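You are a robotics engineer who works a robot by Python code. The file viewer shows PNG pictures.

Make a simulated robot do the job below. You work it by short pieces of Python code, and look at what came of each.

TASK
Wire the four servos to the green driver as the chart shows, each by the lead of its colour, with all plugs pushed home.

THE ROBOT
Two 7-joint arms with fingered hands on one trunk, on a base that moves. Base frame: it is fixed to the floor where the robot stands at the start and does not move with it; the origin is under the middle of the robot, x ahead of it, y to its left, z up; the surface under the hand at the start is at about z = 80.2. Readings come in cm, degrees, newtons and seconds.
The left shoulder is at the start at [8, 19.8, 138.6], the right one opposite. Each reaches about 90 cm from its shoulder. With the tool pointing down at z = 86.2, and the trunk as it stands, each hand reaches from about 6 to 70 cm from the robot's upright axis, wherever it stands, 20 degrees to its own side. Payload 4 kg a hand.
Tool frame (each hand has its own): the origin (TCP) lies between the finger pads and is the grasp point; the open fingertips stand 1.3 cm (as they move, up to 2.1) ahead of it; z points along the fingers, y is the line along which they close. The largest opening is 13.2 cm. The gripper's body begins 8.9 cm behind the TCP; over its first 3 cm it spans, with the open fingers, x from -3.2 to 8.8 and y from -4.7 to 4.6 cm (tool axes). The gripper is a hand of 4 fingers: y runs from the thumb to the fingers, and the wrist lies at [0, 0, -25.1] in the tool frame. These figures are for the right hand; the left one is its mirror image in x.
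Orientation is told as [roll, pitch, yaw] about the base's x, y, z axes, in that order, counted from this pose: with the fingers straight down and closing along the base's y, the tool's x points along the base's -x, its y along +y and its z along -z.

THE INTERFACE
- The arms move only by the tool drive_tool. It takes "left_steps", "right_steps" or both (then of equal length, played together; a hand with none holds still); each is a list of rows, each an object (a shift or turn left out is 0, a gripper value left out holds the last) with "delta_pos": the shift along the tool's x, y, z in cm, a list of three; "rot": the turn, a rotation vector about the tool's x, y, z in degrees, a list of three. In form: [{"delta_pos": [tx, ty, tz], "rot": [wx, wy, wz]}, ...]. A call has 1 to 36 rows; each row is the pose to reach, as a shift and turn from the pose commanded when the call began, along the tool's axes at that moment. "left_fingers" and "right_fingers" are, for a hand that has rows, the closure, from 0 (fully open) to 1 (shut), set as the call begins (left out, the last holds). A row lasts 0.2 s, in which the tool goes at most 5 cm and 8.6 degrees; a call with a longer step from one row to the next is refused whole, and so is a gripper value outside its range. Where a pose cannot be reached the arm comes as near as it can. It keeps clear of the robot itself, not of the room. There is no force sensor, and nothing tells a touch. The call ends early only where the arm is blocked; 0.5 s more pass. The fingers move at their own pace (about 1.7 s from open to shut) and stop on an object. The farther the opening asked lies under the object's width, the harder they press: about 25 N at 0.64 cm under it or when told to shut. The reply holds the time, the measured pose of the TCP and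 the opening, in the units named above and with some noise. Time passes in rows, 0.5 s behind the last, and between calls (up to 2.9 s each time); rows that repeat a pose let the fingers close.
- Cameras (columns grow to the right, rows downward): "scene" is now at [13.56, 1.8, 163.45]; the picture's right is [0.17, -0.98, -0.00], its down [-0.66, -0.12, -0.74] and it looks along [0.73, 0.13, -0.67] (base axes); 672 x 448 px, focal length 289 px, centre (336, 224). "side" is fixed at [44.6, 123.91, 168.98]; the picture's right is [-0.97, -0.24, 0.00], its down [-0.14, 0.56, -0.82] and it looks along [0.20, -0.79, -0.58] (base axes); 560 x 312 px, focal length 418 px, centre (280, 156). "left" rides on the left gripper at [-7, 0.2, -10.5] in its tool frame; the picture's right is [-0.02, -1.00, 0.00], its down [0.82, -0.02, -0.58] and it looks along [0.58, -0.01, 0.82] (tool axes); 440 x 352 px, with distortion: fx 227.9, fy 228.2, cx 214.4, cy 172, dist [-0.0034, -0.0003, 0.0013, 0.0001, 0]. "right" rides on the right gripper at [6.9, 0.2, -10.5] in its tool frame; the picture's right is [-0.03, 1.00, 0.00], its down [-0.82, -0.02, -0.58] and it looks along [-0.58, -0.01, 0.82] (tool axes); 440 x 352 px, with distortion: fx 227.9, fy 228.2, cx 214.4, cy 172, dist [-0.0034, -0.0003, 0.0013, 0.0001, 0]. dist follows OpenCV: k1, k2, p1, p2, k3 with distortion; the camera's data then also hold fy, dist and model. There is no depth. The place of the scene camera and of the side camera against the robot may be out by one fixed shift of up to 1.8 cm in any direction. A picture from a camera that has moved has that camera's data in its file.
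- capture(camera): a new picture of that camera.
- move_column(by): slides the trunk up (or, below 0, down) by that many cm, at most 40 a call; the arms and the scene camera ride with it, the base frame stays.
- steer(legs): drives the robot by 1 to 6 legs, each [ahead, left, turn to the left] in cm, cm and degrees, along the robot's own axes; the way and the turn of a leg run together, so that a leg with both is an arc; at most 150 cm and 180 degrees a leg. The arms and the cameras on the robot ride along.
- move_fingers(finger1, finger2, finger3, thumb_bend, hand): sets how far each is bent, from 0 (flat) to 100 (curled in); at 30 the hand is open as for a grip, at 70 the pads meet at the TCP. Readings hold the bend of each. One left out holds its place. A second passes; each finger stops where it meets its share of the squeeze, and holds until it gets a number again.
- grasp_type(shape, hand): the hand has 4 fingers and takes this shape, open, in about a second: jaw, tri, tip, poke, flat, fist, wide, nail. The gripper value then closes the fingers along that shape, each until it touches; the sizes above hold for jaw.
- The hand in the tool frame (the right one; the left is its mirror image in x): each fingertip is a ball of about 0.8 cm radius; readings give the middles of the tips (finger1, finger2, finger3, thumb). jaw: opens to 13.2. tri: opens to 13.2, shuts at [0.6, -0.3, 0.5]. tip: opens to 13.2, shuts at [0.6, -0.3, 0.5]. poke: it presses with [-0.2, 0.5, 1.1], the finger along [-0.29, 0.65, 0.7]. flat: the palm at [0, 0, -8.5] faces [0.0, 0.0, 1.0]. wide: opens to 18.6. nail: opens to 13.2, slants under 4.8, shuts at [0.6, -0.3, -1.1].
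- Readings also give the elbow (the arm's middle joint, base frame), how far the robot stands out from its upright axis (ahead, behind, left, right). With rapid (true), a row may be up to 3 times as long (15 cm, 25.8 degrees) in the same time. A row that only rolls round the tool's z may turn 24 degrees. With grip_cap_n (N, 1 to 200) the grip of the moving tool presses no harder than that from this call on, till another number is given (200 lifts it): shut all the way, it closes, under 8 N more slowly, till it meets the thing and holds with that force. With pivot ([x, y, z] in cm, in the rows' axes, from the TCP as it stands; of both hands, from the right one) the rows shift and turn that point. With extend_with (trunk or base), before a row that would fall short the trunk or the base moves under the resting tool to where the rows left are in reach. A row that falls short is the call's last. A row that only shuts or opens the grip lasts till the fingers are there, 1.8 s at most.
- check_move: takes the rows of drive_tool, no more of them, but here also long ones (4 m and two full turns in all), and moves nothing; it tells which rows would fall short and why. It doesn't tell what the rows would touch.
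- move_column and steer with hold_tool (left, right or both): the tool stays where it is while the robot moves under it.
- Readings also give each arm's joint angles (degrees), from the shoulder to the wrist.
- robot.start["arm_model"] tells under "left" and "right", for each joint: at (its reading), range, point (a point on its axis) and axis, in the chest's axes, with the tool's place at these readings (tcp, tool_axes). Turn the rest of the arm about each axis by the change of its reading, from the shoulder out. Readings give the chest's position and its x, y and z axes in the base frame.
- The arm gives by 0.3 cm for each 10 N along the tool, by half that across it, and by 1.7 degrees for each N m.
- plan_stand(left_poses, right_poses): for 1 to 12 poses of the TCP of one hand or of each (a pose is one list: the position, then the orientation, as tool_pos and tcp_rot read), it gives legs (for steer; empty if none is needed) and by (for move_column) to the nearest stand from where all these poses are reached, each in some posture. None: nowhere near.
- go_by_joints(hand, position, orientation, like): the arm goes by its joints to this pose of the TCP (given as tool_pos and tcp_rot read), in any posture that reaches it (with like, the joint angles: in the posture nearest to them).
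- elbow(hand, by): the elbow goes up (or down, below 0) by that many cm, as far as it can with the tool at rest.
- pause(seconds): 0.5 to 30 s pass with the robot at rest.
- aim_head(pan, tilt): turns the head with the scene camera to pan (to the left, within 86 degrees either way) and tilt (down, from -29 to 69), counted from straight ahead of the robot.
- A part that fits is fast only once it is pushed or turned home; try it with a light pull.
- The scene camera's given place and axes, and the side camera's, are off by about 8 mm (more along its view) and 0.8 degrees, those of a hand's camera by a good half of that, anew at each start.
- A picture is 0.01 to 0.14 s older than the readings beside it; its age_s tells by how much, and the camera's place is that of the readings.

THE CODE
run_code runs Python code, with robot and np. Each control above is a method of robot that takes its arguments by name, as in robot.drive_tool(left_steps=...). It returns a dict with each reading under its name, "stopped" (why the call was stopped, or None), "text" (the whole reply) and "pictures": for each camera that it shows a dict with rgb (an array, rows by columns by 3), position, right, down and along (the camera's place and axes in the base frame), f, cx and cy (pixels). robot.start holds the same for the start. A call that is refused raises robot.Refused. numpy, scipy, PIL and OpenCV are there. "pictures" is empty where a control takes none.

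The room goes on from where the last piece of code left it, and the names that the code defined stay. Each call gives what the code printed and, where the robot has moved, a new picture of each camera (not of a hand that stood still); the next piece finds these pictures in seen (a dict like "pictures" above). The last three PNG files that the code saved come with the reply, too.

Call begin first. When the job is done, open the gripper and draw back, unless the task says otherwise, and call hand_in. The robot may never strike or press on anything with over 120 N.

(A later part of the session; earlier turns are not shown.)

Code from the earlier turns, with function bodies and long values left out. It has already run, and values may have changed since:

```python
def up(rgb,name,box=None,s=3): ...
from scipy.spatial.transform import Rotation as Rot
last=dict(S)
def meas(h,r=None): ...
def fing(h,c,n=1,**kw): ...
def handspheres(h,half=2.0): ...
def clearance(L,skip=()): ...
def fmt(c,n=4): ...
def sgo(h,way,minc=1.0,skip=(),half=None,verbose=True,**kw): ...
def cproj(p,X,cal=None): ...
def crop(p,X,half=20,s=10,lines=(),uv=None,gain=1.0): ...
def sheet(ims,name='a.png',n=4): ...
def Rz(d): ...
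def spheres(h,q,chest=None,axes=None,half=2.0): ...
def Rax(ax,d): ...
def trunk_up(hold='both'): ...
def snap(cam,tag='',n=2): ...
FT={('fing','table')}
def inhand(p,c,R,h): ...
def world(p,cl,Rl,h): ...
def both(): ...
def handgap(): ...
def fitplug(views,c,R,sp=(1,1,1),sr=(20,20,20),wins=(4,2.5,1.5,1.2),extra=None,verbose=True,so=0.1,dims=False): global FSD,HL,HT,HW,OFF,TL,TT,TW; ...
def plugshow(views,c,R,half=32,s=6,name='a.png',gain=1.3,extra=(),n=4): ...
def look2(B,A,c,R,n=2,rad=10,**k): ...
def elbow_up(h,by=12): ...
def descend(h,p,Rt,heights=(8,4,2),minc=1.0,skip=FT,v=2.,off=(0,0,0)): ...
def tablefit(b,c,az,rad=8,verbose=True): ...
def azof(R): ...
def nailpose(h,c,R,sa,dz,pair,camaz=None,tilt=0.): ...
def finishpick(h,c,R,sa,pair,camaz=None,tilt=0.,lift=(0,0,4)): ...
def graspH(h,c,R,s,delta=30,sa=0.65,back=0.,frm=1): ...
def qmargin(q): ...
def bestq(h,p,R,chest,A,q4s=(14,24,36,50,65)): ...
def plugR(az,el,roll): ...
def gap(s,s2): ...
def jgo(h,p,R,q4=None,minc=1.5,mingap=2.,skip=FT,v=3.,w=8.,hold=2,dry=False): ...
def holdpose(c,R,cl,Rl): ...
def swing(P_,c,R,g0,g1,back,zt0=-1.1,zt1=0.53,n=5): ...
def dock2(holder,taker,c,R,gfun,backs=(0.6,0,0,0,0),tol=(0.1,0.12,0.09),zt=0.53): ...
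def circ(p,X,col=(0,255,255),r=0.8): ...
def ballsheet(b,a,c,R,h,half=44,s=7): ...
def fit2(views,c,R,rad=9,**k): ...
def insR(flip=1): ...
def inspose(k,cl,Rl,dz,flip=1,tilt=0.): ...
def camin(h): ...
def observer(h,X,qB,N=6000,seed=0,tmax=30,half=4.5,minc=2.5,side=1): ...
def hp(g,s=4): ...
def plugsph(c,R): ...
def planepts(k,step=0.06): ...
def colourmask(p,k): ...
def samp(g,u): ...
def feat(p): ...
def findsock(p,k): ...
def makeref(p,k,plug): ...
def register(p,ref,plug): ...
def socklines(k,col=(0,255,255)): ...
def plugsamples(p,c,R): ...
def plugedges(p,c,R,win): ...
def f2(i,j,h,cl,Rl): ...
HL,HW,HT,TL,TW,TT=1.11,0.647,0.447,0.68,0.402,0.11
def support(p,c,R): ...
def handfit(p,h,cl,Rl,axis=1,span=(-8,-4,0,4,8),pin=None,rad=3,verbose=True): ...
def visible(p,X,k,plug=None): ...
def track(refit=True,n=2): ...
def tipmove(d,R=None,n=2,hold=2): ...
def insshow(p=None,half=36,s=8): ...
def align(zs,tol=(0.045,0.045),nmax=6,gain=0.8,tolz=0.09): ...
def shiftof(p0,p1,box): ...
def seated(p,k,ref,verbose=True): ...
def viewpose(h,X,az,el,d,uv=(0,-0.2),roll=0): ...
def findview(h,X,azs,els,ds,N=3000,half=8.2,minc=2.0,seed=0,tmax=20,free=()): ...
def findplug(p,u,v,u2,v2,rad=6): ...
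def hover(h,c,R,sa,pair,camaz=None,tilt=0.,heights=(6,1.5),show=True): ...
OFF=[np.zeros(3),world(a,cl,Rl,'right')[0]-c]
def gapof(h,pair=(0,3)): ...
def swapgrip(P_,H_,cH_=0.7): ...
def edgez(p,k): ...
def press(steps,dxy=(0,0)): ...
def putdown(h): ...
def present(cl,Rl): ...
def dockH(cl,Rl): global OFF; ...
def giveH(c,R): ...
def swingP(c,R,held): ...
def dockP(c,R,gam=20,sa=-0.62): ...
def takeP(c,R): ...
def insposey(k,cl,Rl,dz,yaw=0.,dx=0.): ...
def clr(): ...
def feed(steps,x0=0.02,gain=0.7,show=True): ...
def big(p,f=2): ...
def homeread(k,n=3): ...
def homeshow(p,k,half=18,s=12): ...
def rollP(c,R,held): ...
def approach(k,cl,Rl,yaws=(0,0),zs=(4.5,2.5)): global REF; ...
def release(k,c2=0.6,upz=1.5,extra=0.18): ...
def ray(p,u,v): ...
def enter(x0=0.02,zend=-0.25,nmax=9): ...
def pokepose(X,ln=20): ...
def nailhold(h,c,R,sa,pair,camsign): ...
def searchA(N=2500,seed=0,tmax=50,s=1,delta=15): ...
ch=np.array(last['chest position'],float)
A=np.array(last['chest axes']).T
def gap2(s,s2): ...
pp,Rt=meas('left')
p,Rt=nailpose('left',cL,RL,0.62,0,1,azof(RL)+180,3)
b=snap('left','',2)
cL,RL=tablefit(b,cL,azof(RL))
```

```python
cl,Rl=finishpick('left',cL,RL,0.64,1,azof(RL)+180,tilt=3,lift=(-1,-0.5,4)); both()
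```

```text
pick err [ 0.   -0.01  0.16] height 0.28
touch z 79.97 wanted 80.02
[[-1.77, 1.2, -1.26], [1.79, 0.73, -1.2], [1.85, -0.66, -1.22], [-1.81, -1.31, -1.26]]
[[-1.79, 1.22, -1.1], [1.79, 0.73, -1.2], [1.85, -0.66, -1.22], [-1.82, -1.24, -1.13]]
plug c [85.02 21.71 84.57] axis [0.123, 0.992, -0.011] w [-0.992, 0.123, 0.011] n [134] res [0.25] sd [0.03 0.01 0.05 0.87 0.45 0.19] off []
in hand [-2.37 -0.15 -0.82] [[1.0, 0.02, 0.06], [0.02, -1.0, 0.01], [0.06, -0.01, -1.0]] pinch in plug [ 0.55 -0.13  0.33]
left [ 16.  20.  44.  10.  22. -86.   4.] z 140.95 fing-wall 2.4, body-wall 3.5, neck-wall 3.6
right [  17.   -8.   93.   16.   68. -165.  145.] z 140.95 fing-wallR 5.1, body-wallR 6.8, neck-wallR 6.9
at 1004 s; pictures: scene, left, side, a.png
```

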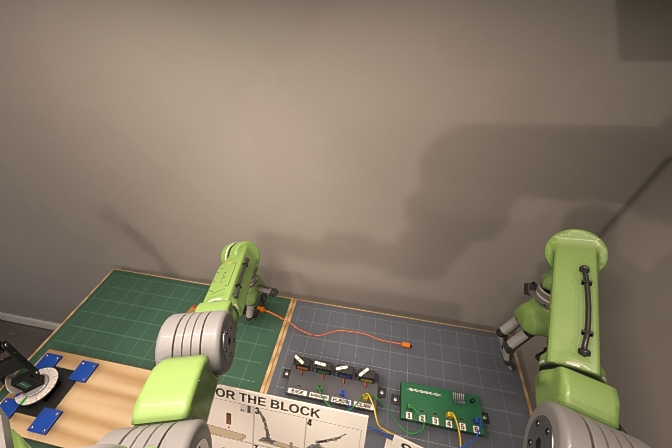

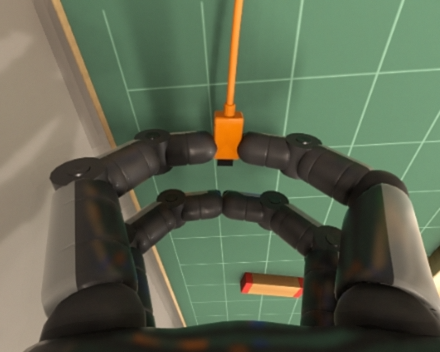

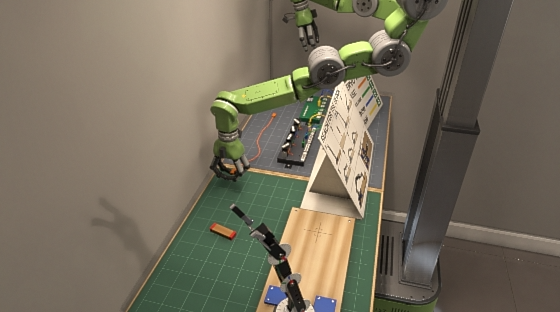

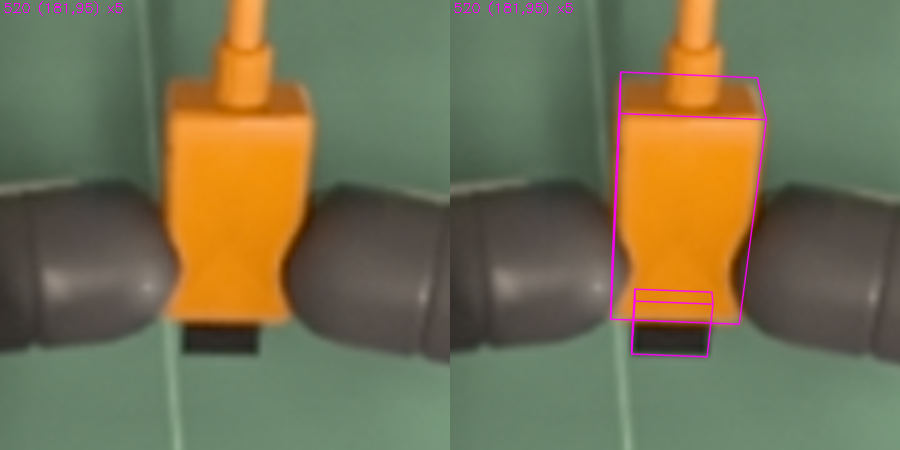

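```python
for c_,az,el,ro in (([77,8,100],100,-22,20),([77,4,100],100,-22,20),([77,0,100],98,-22,20),([76,6,102],105,-25,22),([78,6,101],105,-25,15)):
    R_=plugR(az,el,ro); c_=np.array(c_,float); b1=bestq('left',*holdpose(c_,R_,cl,Rl),ch,A); b2=bestq('right',*graspH('right',c_,R_,1,15,-0.65,0,-1),ch,A)
    if b1 and b2:
        L1=spheres('left',b1[1],ch,A,1.3); L2=spheres('right',b2[1],ch,A,2.2)
        print(c_,round(b1[0],1),b1[1].round(),round(b2[0],1),b2[1].round(),sorted([(round(gap2(L1[i],L2[j]),1),i,j) for i in L1 for j in L2])[:2],fmt(clearance(L1),3),'|',fmt(clearance(L2),3))
    else: print(c_,b1,b2)
```

```text
[ 77.   8. 100.] 5.1 [  12.    1.   76.   14.   75. -144.   56.] 7.5 [-20. -11.  76.  14.  86. -73. -55.] [(0.3, 'fing', 'fing'), (2.8, 'cam', 'fing')] neck-wall 5.1, fore-wall 5.9, body-wall 8.2 | fore-chart 7.5, upper-chart 8.0, upper-chart2 8.6
[ 77.   4. 100.] 5.1 [   7.   -1.   78.   14.   74. -141.   58.] 8.7 [-15. -15.  79.  14.  88. -79. -56.] [(0.3, 'fing', 'fing'), (2.8, 'cam', 'fing')] neck-wall 5.1, fore-wall 5.9, body-wall 8.2 | upper-chart2 8.7, fore-chart2 9.1, fore-chart 9.5
[ 77.   0. 100.] 4.8 [   2.   -1.   78.   14.   74. -139.   60.] 8.9 [-10. -20.  84.  14.  90. -82. -56.] [(0.3, 'fing', 'fing'), (2.8, 'cam', 'fing')] neck-wall 4.7, fore-wall 5.5, body-wall 8.0 | upper-chart2 8.9, fore-chart2 9.2, fing-servo 10.6
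[ 76.   6. 102.] 6.6 [  12.   -4.   82.   14.   83. -147.   64.] 9.6 [-18. -12.  81.  14.  85. -83. -48.] [(0.3, 'fing', 'fing'), (2.8, 'cam', 'fing')] neck-wall 6.5, fore-wall 7.3, upper-chart 9.4 | fore-chart 9.6, upper-chart 9.7, body-wall 10.2
[ 78.   6. 101.] 7.4 [  11.   -7.   85.   14.   71. -133.   53.] 9.2 [-17.  -5.  73.  14.  87. -83. -58.] [(0.3, 'fing', 'fing'), (2.8, 'cam', 'fing')] neck-wall 7.4, fore-wall 8.2, body-wall 8.9 | body-wall 8.2, neck-wall 9.1, upper-chart 9.2
at 1004 s; pictures: none, as the robot has not moved
```

```python
cA=np.array([78,7,101.]); RA=plugR(103,-24,18)
sgo('left',[holdpose(np.array([82.5,19,90.]),plugR(88,-10,5),cl,Rl)],skip=FT,v=1.5,minc=1.5)
if last['left_joint angles'][3]>16: elbow_up('left')
sgo('left',[holdpose(np.array([80.5,15,98.]),plugR(96,-20,13),cl,Rl)],skip=FT,v=1.5,minc=2.5)
if last['left_joint angles'][3]>16: elbow_up('left')
sgo('left',[holdpose(cA,RA,cl,Rl)],skip=FT,v=1.5,minc=2.5,hold=2)
a=snap('left','',2); cw,Rw=fit2([a],*world(a,cl,Rl,'left'),sp=(.2,.2,.08),sr=(5,15,5)); print(inhand(a,cw,Rw,'left')); plugshow([a],cw,Rw,half=45,s=4)
pg,Rg=graspH('right',cA,RA,1,15,-0.65,9,-1); pg=pg+RA[:,2]*2.0; print(pg); jgo('right',pg,Rg,dry=True); s_=snap('scene','',1); up(s_['rgb'],'c.png',(220,250,520,420),4)
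```

```text
left [82.51 21.43 89.  ] [ -4.6  -6.1 -91.1] q [  17.   14.   60.    6.   36. -103.   13.] pred [  17.   15.   60.    3.   36. -101.   12.] z 140.97 | neck-wall 4.2, fing-wall 5.0, fore-wall 5.0
left [80.28 16.86 96.56] [-12.4 -16.2 -83.9] q [  17.   12.   72.    1.   57. -125.   32.] pred [  17.   13.   70.    2.   58. -126.   32.] z 140.97 | neck-wall 3.8, fore-wall 4.6, body-wall 5.8
left [77.56  8.84 99.38] [-17.3 -20.4 -77. ] q [  11.    0.   86.    1.   69. -132.   49.] pred [  11.    1.   85.    2.   69. -133.   49.] z 140.97 | neck-wall 5.8, fore-wall 6.6, body-wall 8.1
plug c [ 77.85   6.89 101.01] axis [-0.208, 0.917, -0.341] w [-0.965, -0.134, 0.227] n [137] res [0.24] sd [0.02 0.   0.04 0.93 0.45 0.18] off []
(array([-2.3 , -0.14, -0.69]), array([[ 1.  ,  0.  , -0.  ],
       [ 0.  , -1.  , -0.06],
       [-0.  ,  0.06, -1.  ]]))
[ 82.14  -1.42 106.61]
dry right [ -9.  -8.  79.  18.  90. -95. -46.] fing-wall 6.2, body-wall 6.3, fing-wallR 6.5, neck-wall 6.8 gap 3.3 z 102..107
at 1011 s; pictures: scene, left, side, a.png, c.png
```

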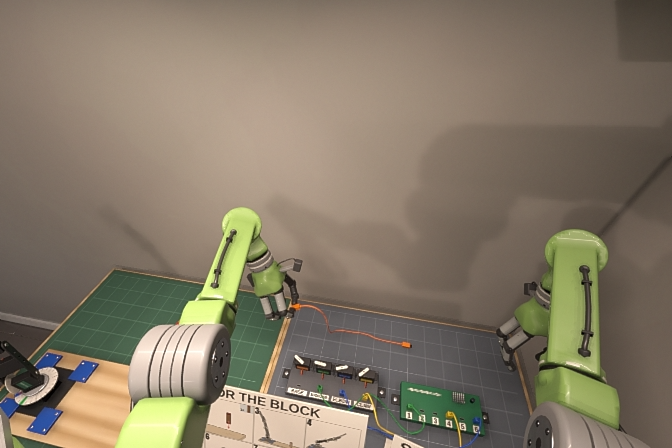

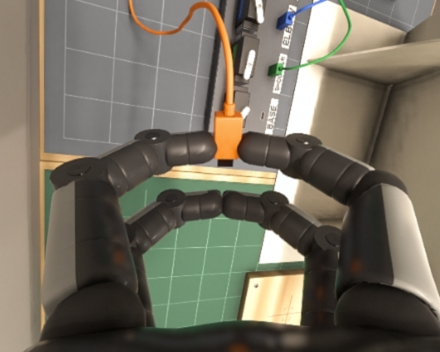

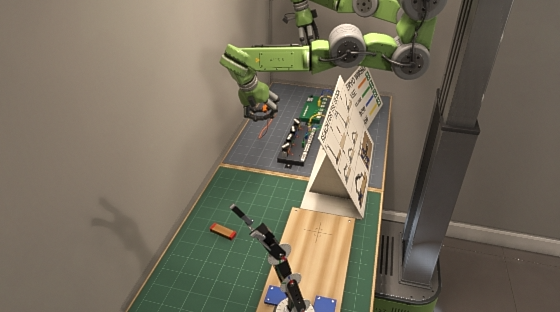

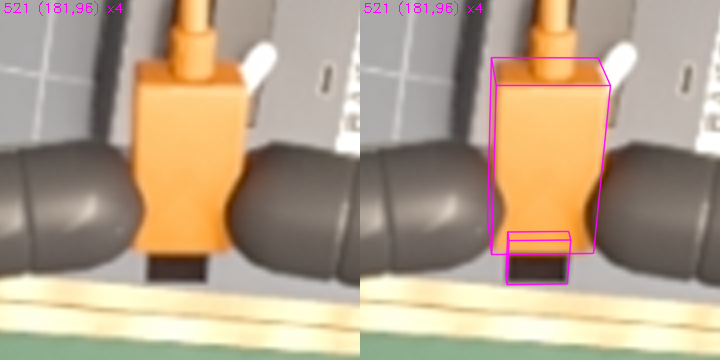

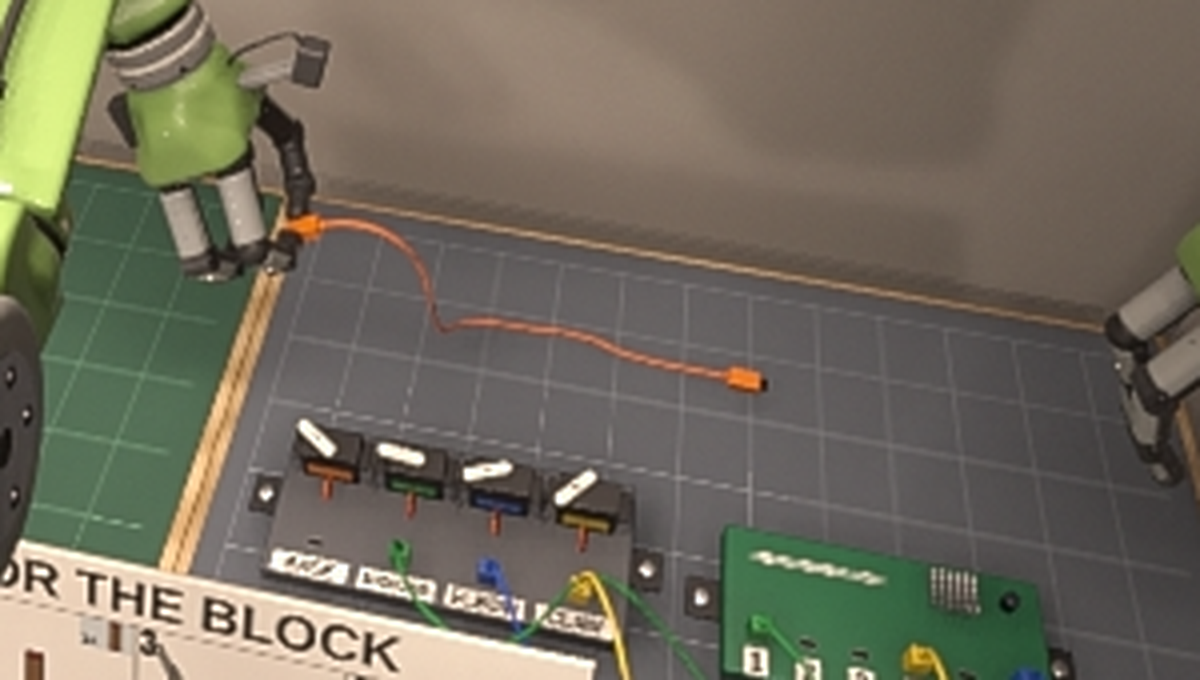

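```python
cl,Rl=inhand(a,cw,Rw,'left')
fing('right',0.8); elbow_up('right')
r=jgo('right',pg,Rg)
trunk_up(); both(); print(handgap()[:2])
a=snap('left','',2); b=snap('right','',2); c,R=world(a,cl,Rl,'left'); c,R=fit2([a,b],c,R,sp=(.2,.2,.2),sr=(6,12,6)); print(inhand(a,c,R,'left')); plugshow([a,b],c,R,half=40,s=4,name='b.png'); sheet([big(b),big(a)],'a.png')
```

```text
right [ 82.    -1.26 106.71] err 0.2 q [  -9.    0.   43.   60.   93. -104.  -29.] plan [ -9.  -8.  79.  18.  90. -95. -46.] z 140.97 body-wall 6.7, upper-chart2 7.3 | path body-wall 6.3 gap 4.2
left [  11.    0.   83.    3.   67. -130.   47.] z 142.65 neck-wall 5.8, fore-wall 6.6, body-wall 8.1
right [  -9.    0.   43.   58.   92. -102.  -32.] z 142.65 body-wall 6.6, neck-wall 7.8, fing-wall 7.9
[(4.239265211030757, 'cam', 'fing'), (8.46639907543962, 'body', 'fing')]
plug c [ 77.98   6.87 100.81] axis [-0.211, 0.918, -0.335] w [-0.952, -0.116, 0.282] n [125, 74] res [0.21, 0.28] sd [0.02 0.01 0.04 0.77 0.36 0.18] off [[0.17, 0.01, -0.03]]
(array([-2.32, -0.14, -0.61]), array([[ 1.  , -0.  , -0.01],
       [-0.  , -1.  , -0.  ],
       [-0.01,  0.  , -1.  ]]))
at 1020 s; pictures: scene, right, side, b.png, a.png
```

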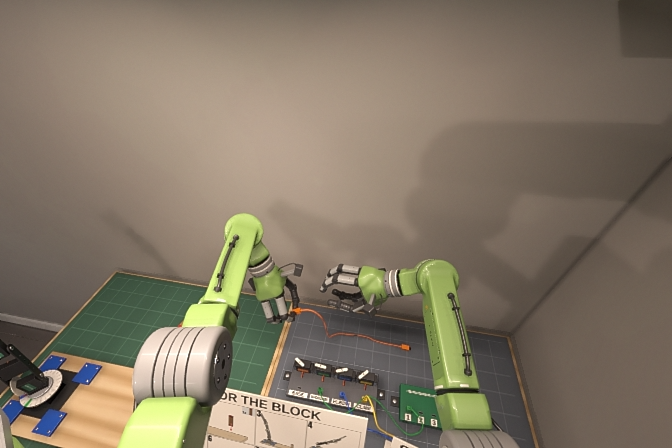

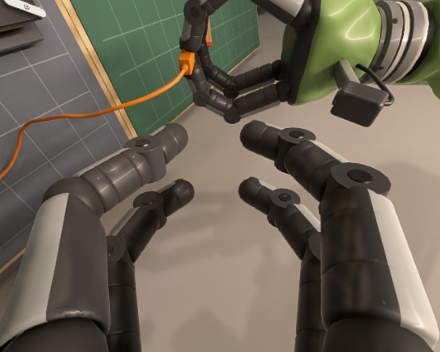

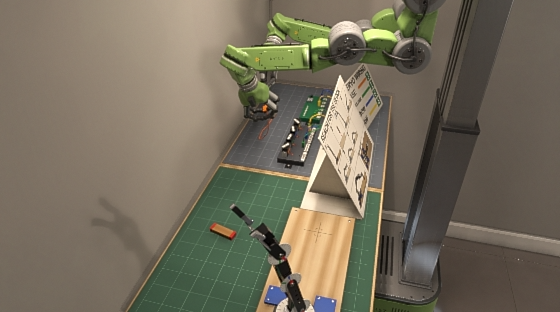

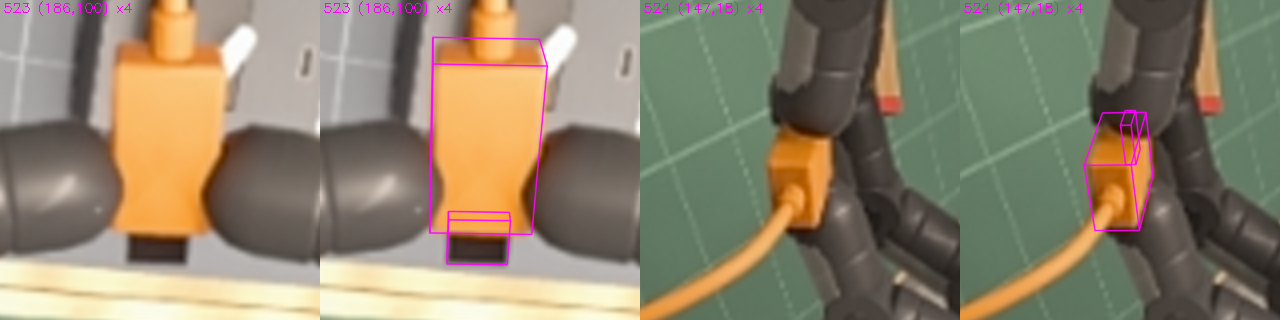

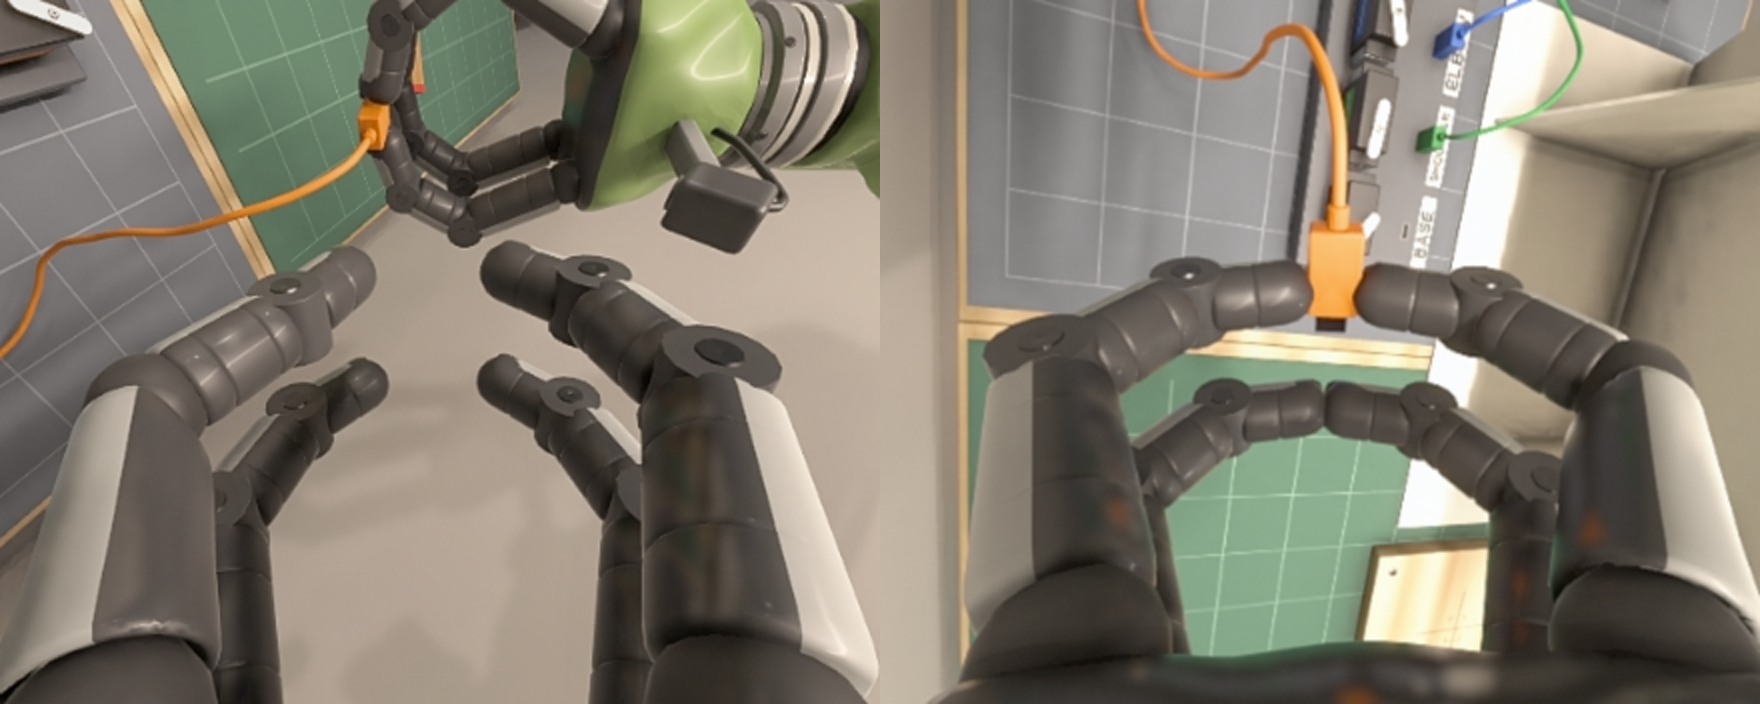

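```python
import inspect
b,a,c,R=look2('right','left',c,R,rad=10)
print(c,R,OFF)
sheet([big(b),big(a)],'b.png')
plugshow([b,a],c,R,half=50,s=4)
```

```text
[ 78.14   6.87 100.79] [[-0.21 -0.95  0.22]
 [ 0.92 -0.12  0.38]
 [-0.33  0.28  0.9 ]] [array([0., 0., 0.]), array([-0.16,  0.  ,  0.03])]
at 1021 s; pictures: b.png, a.png
```

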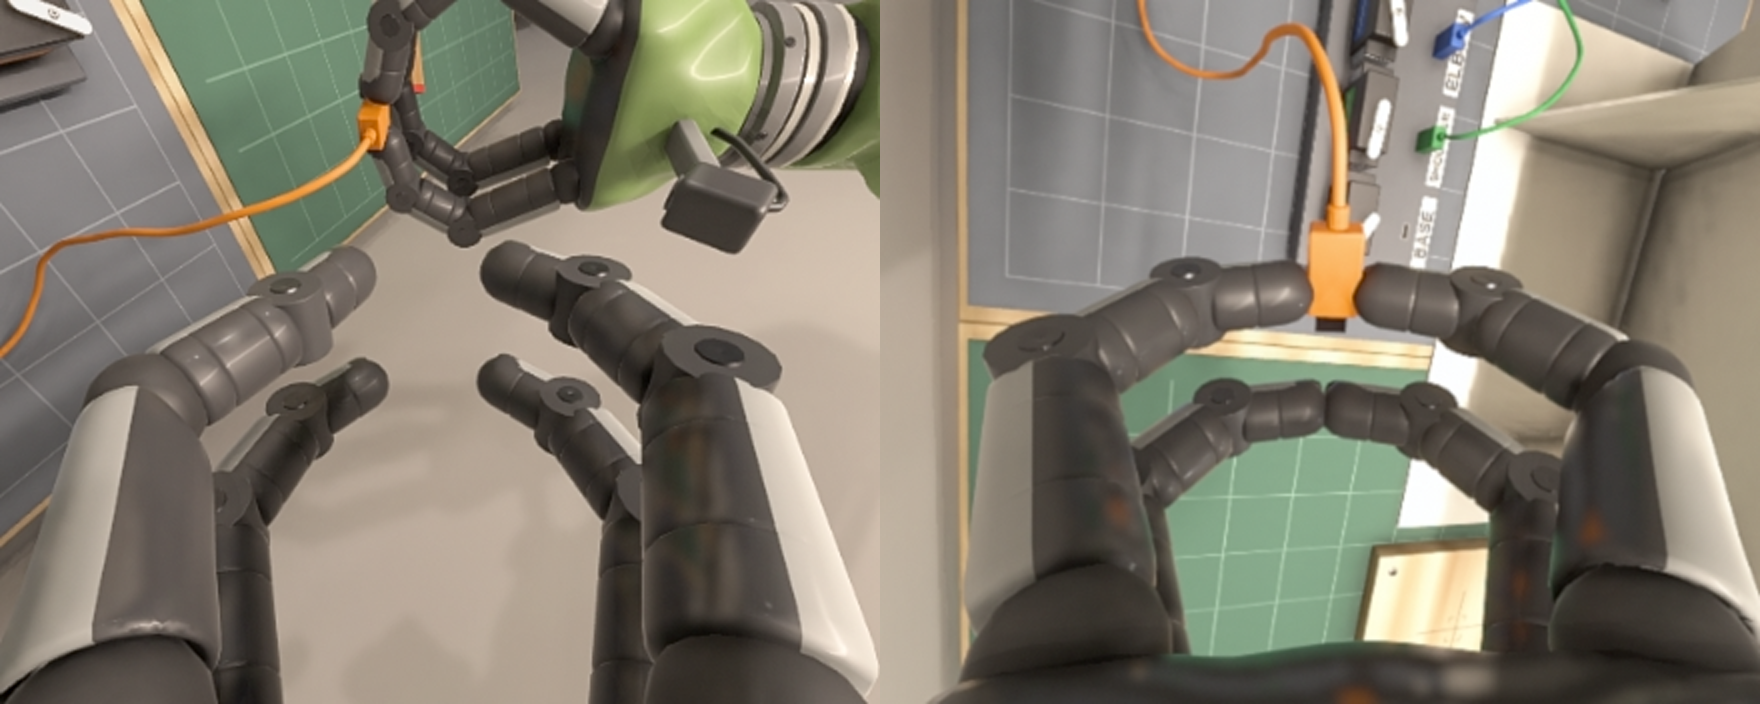

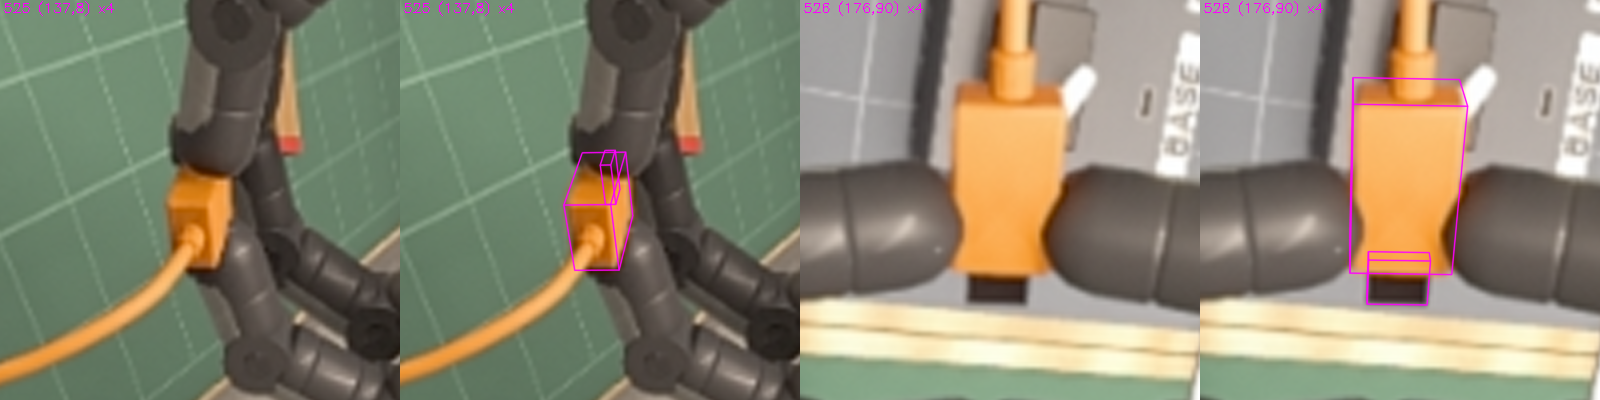

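```python
import cv2
from scipy.spatial import cKDTree
for it in range(3):
    c,R=fitplug([b,a],c,R,sp=(.3,.3,.3),sr=(8,8,8),wins=(2.5,1.5,1.2),so=0.15)
plugshow([b,a],c,R,half=40,s=5)
def omask(p):
    hsv=cv2.cvtColor(np.clip(p['rgb'],0,255).astype(np.uint8),cv2.COLOR_RGB2HSV)
    return (hsv[...,0]>5)&(hsv[...,0]<20)&(hsv[...,1]>120)&(hsv[...,2]>110)
from scipy.ndimage import distance_transform_edt, map_coordinates
def cablefit(views,offs,c,R,n=14,st=1.0,maskf=omask):
    Ds=[]
    for p in views:
        m=maskf(p); Ds.append(distance_transform_edt(~m)-distance_transform_edt(m))
    X=c-R[:,0]*(HL+0.6); d=-R[:,0]; out=[X]
    for i in range(n):
        u=np.cross(d,[0.3,0.2,1]); u/=np.linalg.norm(u); v=np.cross(d,u)
        g=np.linspace(-.6,.6,41); al,be=np.meshgrid(g,g); dd=d+al.reshape(-1,1)*u+be.reshape(-1,1)*v; dd/=np.linalg.norm(dd,axis=1)[:,None]
        Y=X+dd*st; cost=1.5*(al**2+be**2).ravel()
        for p,o,D in zip(views,offs,Ds): cost=cost+map_coordinates(D,cproj(p,Y+o)[:,::-1].T,order=1,mode='nearest')
        k=cost.argmin(); X,d=Y[k],dd[k]; out.append(X)
    return np.array(out)
CB=cablefit([b,a],OFF,c,R); print(((CB-c)@R).round(2))
sheet([crop(b,CB[5],110,3,[[(CB[i],CB[i+1]) for i in range(len(CB)-1)]]) if False else big(b)],'b.png')
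```

```text
plug c [ 78.17   7.01 100.69] axis [-0.225, 0.924, -0.308] w [-0.938, -0.12, 0.326] n [70, 78] res [0.21, 0.3] sd [0.11 0.06 0.03 1.04 0.48 0.86] off [[-0.1, -0.11, -0.1]]
plug c [ 78.19   7.02 100.68] axis [-0.194, 0.94, -0.282] w [-0.95, -0.108, 0.294] n [74, 85] res [0.32, 0.25] sd [0.1  0.06 0.02 0.9  0.47 0.76] off [[-0.04, -0.09, 0.14]]
plug c [ 78.2    7.02 100.68] axis [-0.188, 0.941, -0.282] w [-0.95, -0.102, 0.294] n [75, 88] res [0.31, 0.25] sd [0.1  0.05 0.03 0.91 0.48 0.78] off [[-0.04, -0.09, 0.13]]
[[ -1.71   0.    -0.  ]
 [ -2.7    0.09  -0.06]
 [ -3.62   0.01  -0.45]
 [ -4.27  -0.2   -1.18]
 [ -4.72  -0.46  -2.03]
 [ -4.99  -0.7   -2.97]
 [ -5.18  -0.96  -3.91]
 [ -5.23  -1.26  -4.86]
 [ -5.14  -1.7   -5.76]
 [ -5.15  -1.86  -6.74]
 [ -5.19  -1.95  -7.74]
 [ -5.26  -2.04  -8.73]
 [ -5.29  -2.16  -9.72]
 [ -5.27  -2.4  -10.69]
 [ -5.12  -2.66 -11.65]]
at 1021 s; pictures: a.png, b.png
```

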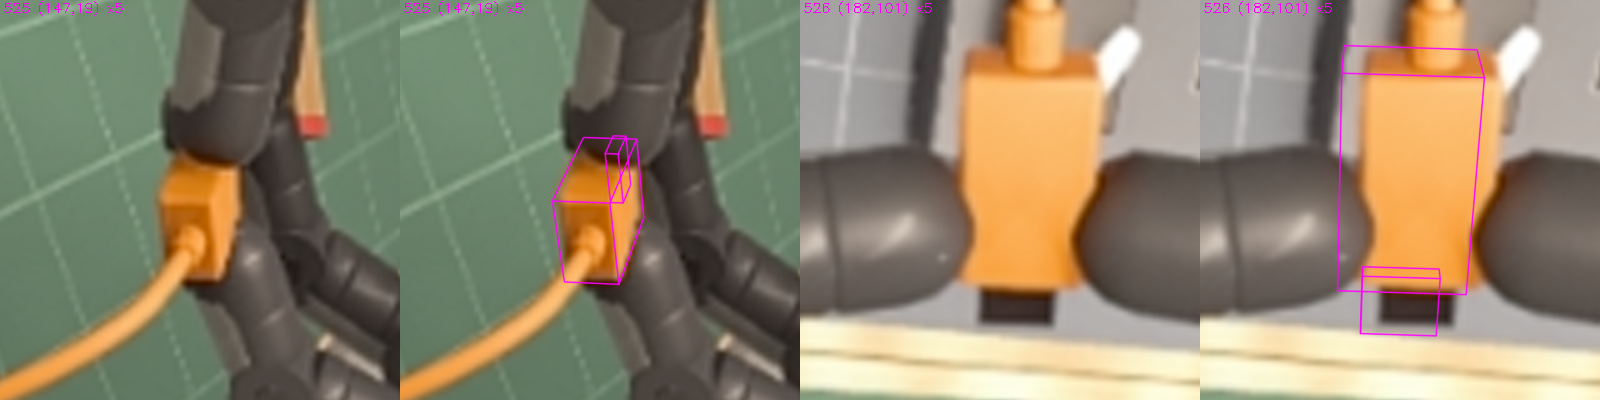

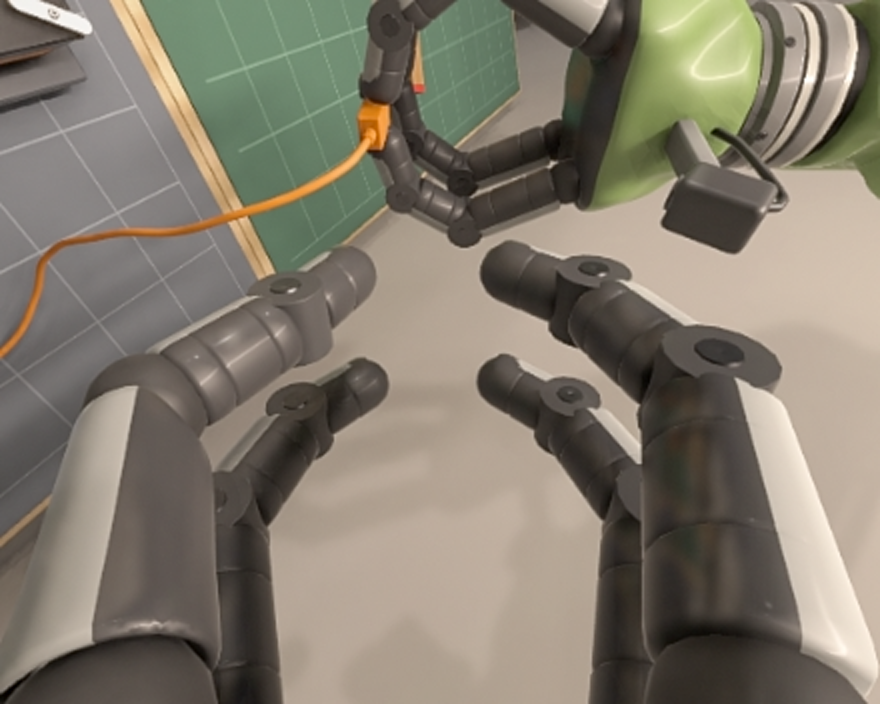

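```python
b,a,c,R=look2('right','left',c,R,rad=10); print(c,R.round(2).tolist(),OFF)
def gH2(c,R,back,sa=-0.65,delta=15):
    p,Rt=graspH('right',c,R,1,delta,sa,0,-1); return p-Rt[:,2]*back,Rt
p1,R1=gH2(c,R,8.5); p2,R2=gH2(c,R,4.5)
# predicted gap to the left hand
Ls=np.vstack(list(spheres('left',last['left_joint angles'],half=1.5).values()))
for bk in (8.5,4.5,2,0):
    p_,R_=gH2(c,R,bk); o=[]
    for k,v in handspheres('right',2.2).items(): o.append((round(gap2(np.c_[v[:,:3]@R_.T+p_,v[:,3]],Ls),1),k))
    print(bk,sorted(o)[:3])
sgo('right',[(p1+R[:,2]*1.5,R1),(p2+R[:,2]*0.3,R2)],v=1.0,w=4,hold=2)
b,a,c,R=look2('right','left',c,R,rad=10); print(c,R.round(2).tolist(),OFF); print(handgap()[:2])
sheet([big(b),big(a)],'b.png'); plugshow([b,a],c,R,half=40,s=5)
```

```text
[ 78.14   6.86 100.8 ] [[-0.21, -0.95, 0.22], [0.92, -0.12, 0.38], [-0.34, 0.28, 0.9]] [array([0., 0., 0.]), array([-0.16,  0.01,  0.03])]
8.5 [(6.4, 'fing'), (13.2, 'body'), (16.6, 'cam')]
4.5 [(3.9, 'fing'), (9.9, 'body'), (13.7, 'cam')]
2 [(1.7, 'fing'), (7.9, 'body'), (11.4, 'cam')]
0 [(0.3, 'fing'), (6.6, 'body'), (9.4, 'cam')]
right [ 79.92   1.42 103.03] [66.3 10.8 -7.6] q [-12.  -1.  38.  58.  93. -94. -41.] pred [-12.  -1.  37.  57.  93. -94. -41.] z 142.65 | upper-chart2 5.6, fore-chart2 6.1, body-wall 8.7
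[ 78.1    6.86 100.85] [[-0.21, -0.96, 0.16], [0.93, -0.14, 0.35], [-0.31, 0.22, 0.92]] [array([0., 0., 0.]), array([-0.13,  0.07,  0.02])]
[(4.003741526025561, 'fing', 'fing'), (4.5110230849647515, 'cam', 'fing')]
at 1023 s; pictures: scene, right, side, b.png, a.png
```

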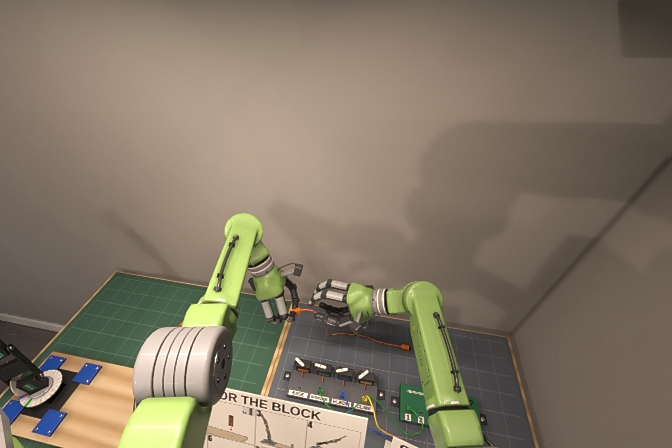

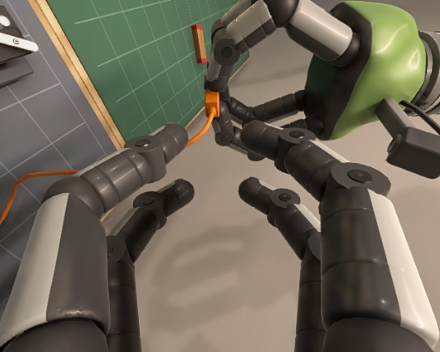

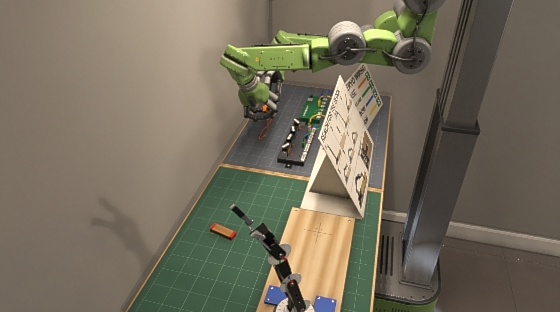

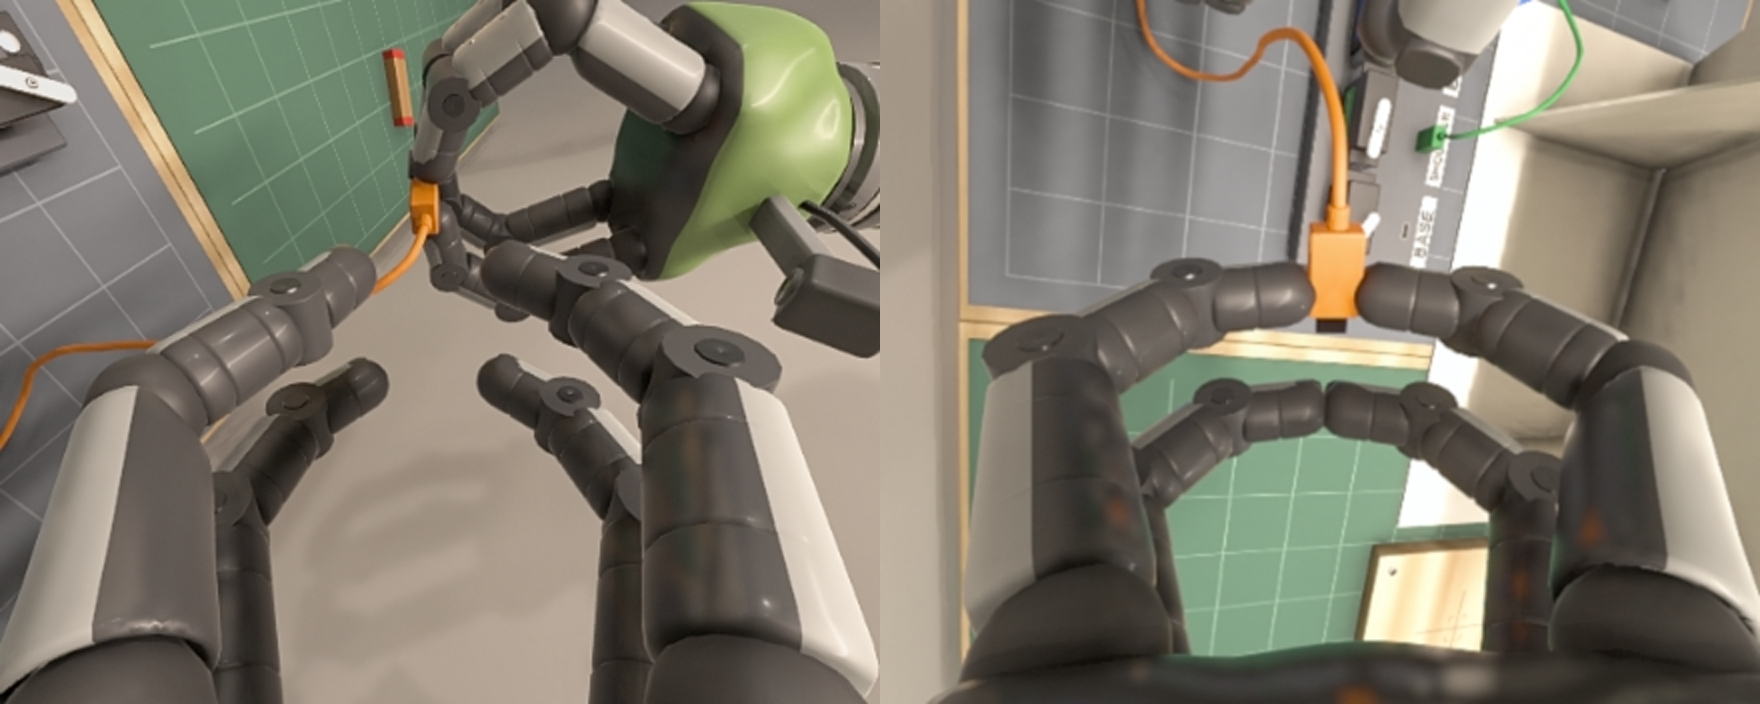

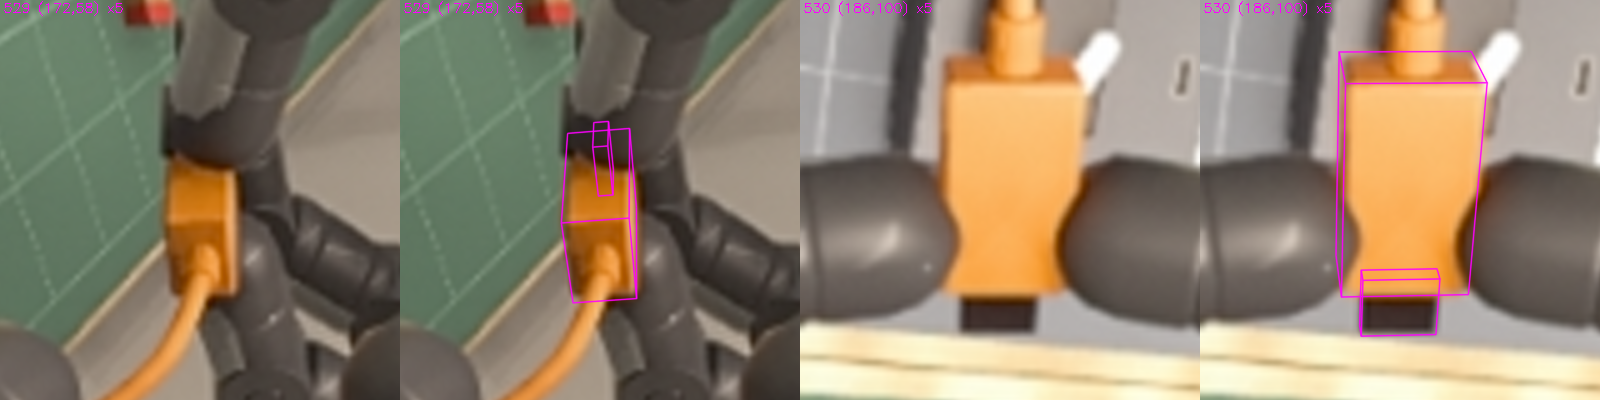

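```python
print(cl,Rl.round(2).tolist())
c0,R0_=world(a,cl,Rl,'left'); print(c0,R0_.round(2).tolist())
res=[]
for ro in (-6,0,6):
  for pi in (-5,0,5):
    Ri=R0_@Rax('x',ro)@Rax('y',pi)
    ci,Ri=fit2([b,a],c0,Ri,rad=8,verbose=False,so=0.1)
    s=support(b,ci,Ri)+support(a,ci+OFF[1],Ri); res.append((s,ci,Ri,list(OFF)))
    print(ro,pi,round(s,2),ci,Rot.from_matrix(R0_.T@Ri).as_rotvec(degrees=True).round(1),OFF[1])
s,c,R,OFF=max(res,key=lambda r:r[0]); plugshow([b,a],c,R,half=36,s=6)
```

```text
[-2.3  -0.14 -0.69] [[1.0, 0.0, -0.0], [0.0, -1.0, -0.06], [-0.0, 0.06, -1.0]]
[ 78.     6.94 100.93] [[-0.21, -0.96, 0.16], [0.92, -0.13, 0.38], [-0.34, 0.23, 0.91]]
-6 -5 16.03 [ 78.11   6.88 100.84] [-0.7 -1.8  0.3] [-0.15  0.05  0.01]
-6 0 16.03 [ 78.11   6.88 100.84] [-0.6 -1.8  0.3] [-0.14  0.06  0.01]
-6 5 16.04 [ 78.11   6.87 100.84] [-0.5 -1.7  0.3] [-0.14  0.06  0.02]
0 -5 16.03 [ 78.11   6.87 100.84] [-0.5 -1.8  0.3] [-0.14  0.06  0.01]
0 0 16.03 [ 78.11   6.87 100.84] [-0.5 -1.8  0.3] [-0.14  0.06  0.01]
0 5 15.97 [ 78.12   6.88 100.85] [ 0.3 -1.6  0.1] [-0.14  0.05  0.04]
6 -5 16.03 [ 78.1    6.86 100.85] [-0.3 -1.7  0.3] [-0.13  0.07  0.01]
6 0 16.04 [ 78.1    6.87 100.85] [-0.3 -1.7  0.3] [-0.14  0.07  0.01]
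6 5 16.03 [ 78.11   6.88 100.85] [ 0.5 -1.6  0.1] [-0.14  0.05  0.04]
at 1023 s; pictures: a.png
```

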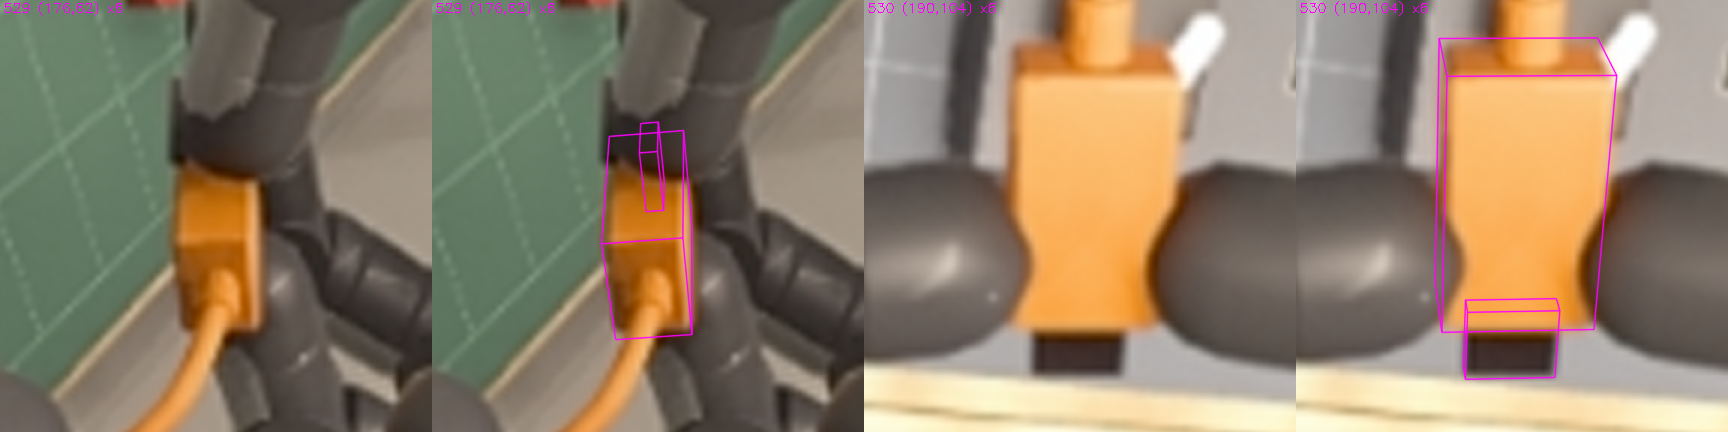

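```python
b,a,c,R=dock2('left','right',c,R,lambda c,R,back:gH2(c,R,back),backs=(2.2,0.9))
ballsheet(b,a,c,R,'right',half=50,s=5); print(handgap()[:2]); sheet([big(b),big(a)],'b.png'); both()
```

```text
back 2.2 pinch [-2.62  0.41 -0.08] held [-2.34 -0.15 -0.72] off [-0.1   0.1   0.01]
 back 0.9 pinch [-1.51  0.32 -0.01] held [-2.33 -0.16 -0.73] off [-0.22  0.13 -0.03]
[(0.7290317092489934, 'fing', 'fing'), (3.565964252812624, 'cam', 'fing')]
left [  11.    0.   83.    3.   67. -130.   47.] z 142.65 neck-wall 5.7, fore-wall 6.5, body-wall 8.0
right [-16.   2.  34.  55.  92. -87. -47.] z 142.65 upper-chart2 4.9, fore-chart2 5.3, upper-chart 7.5
at 1025 s; pictures: scene, right, side, a.png, b.png
```

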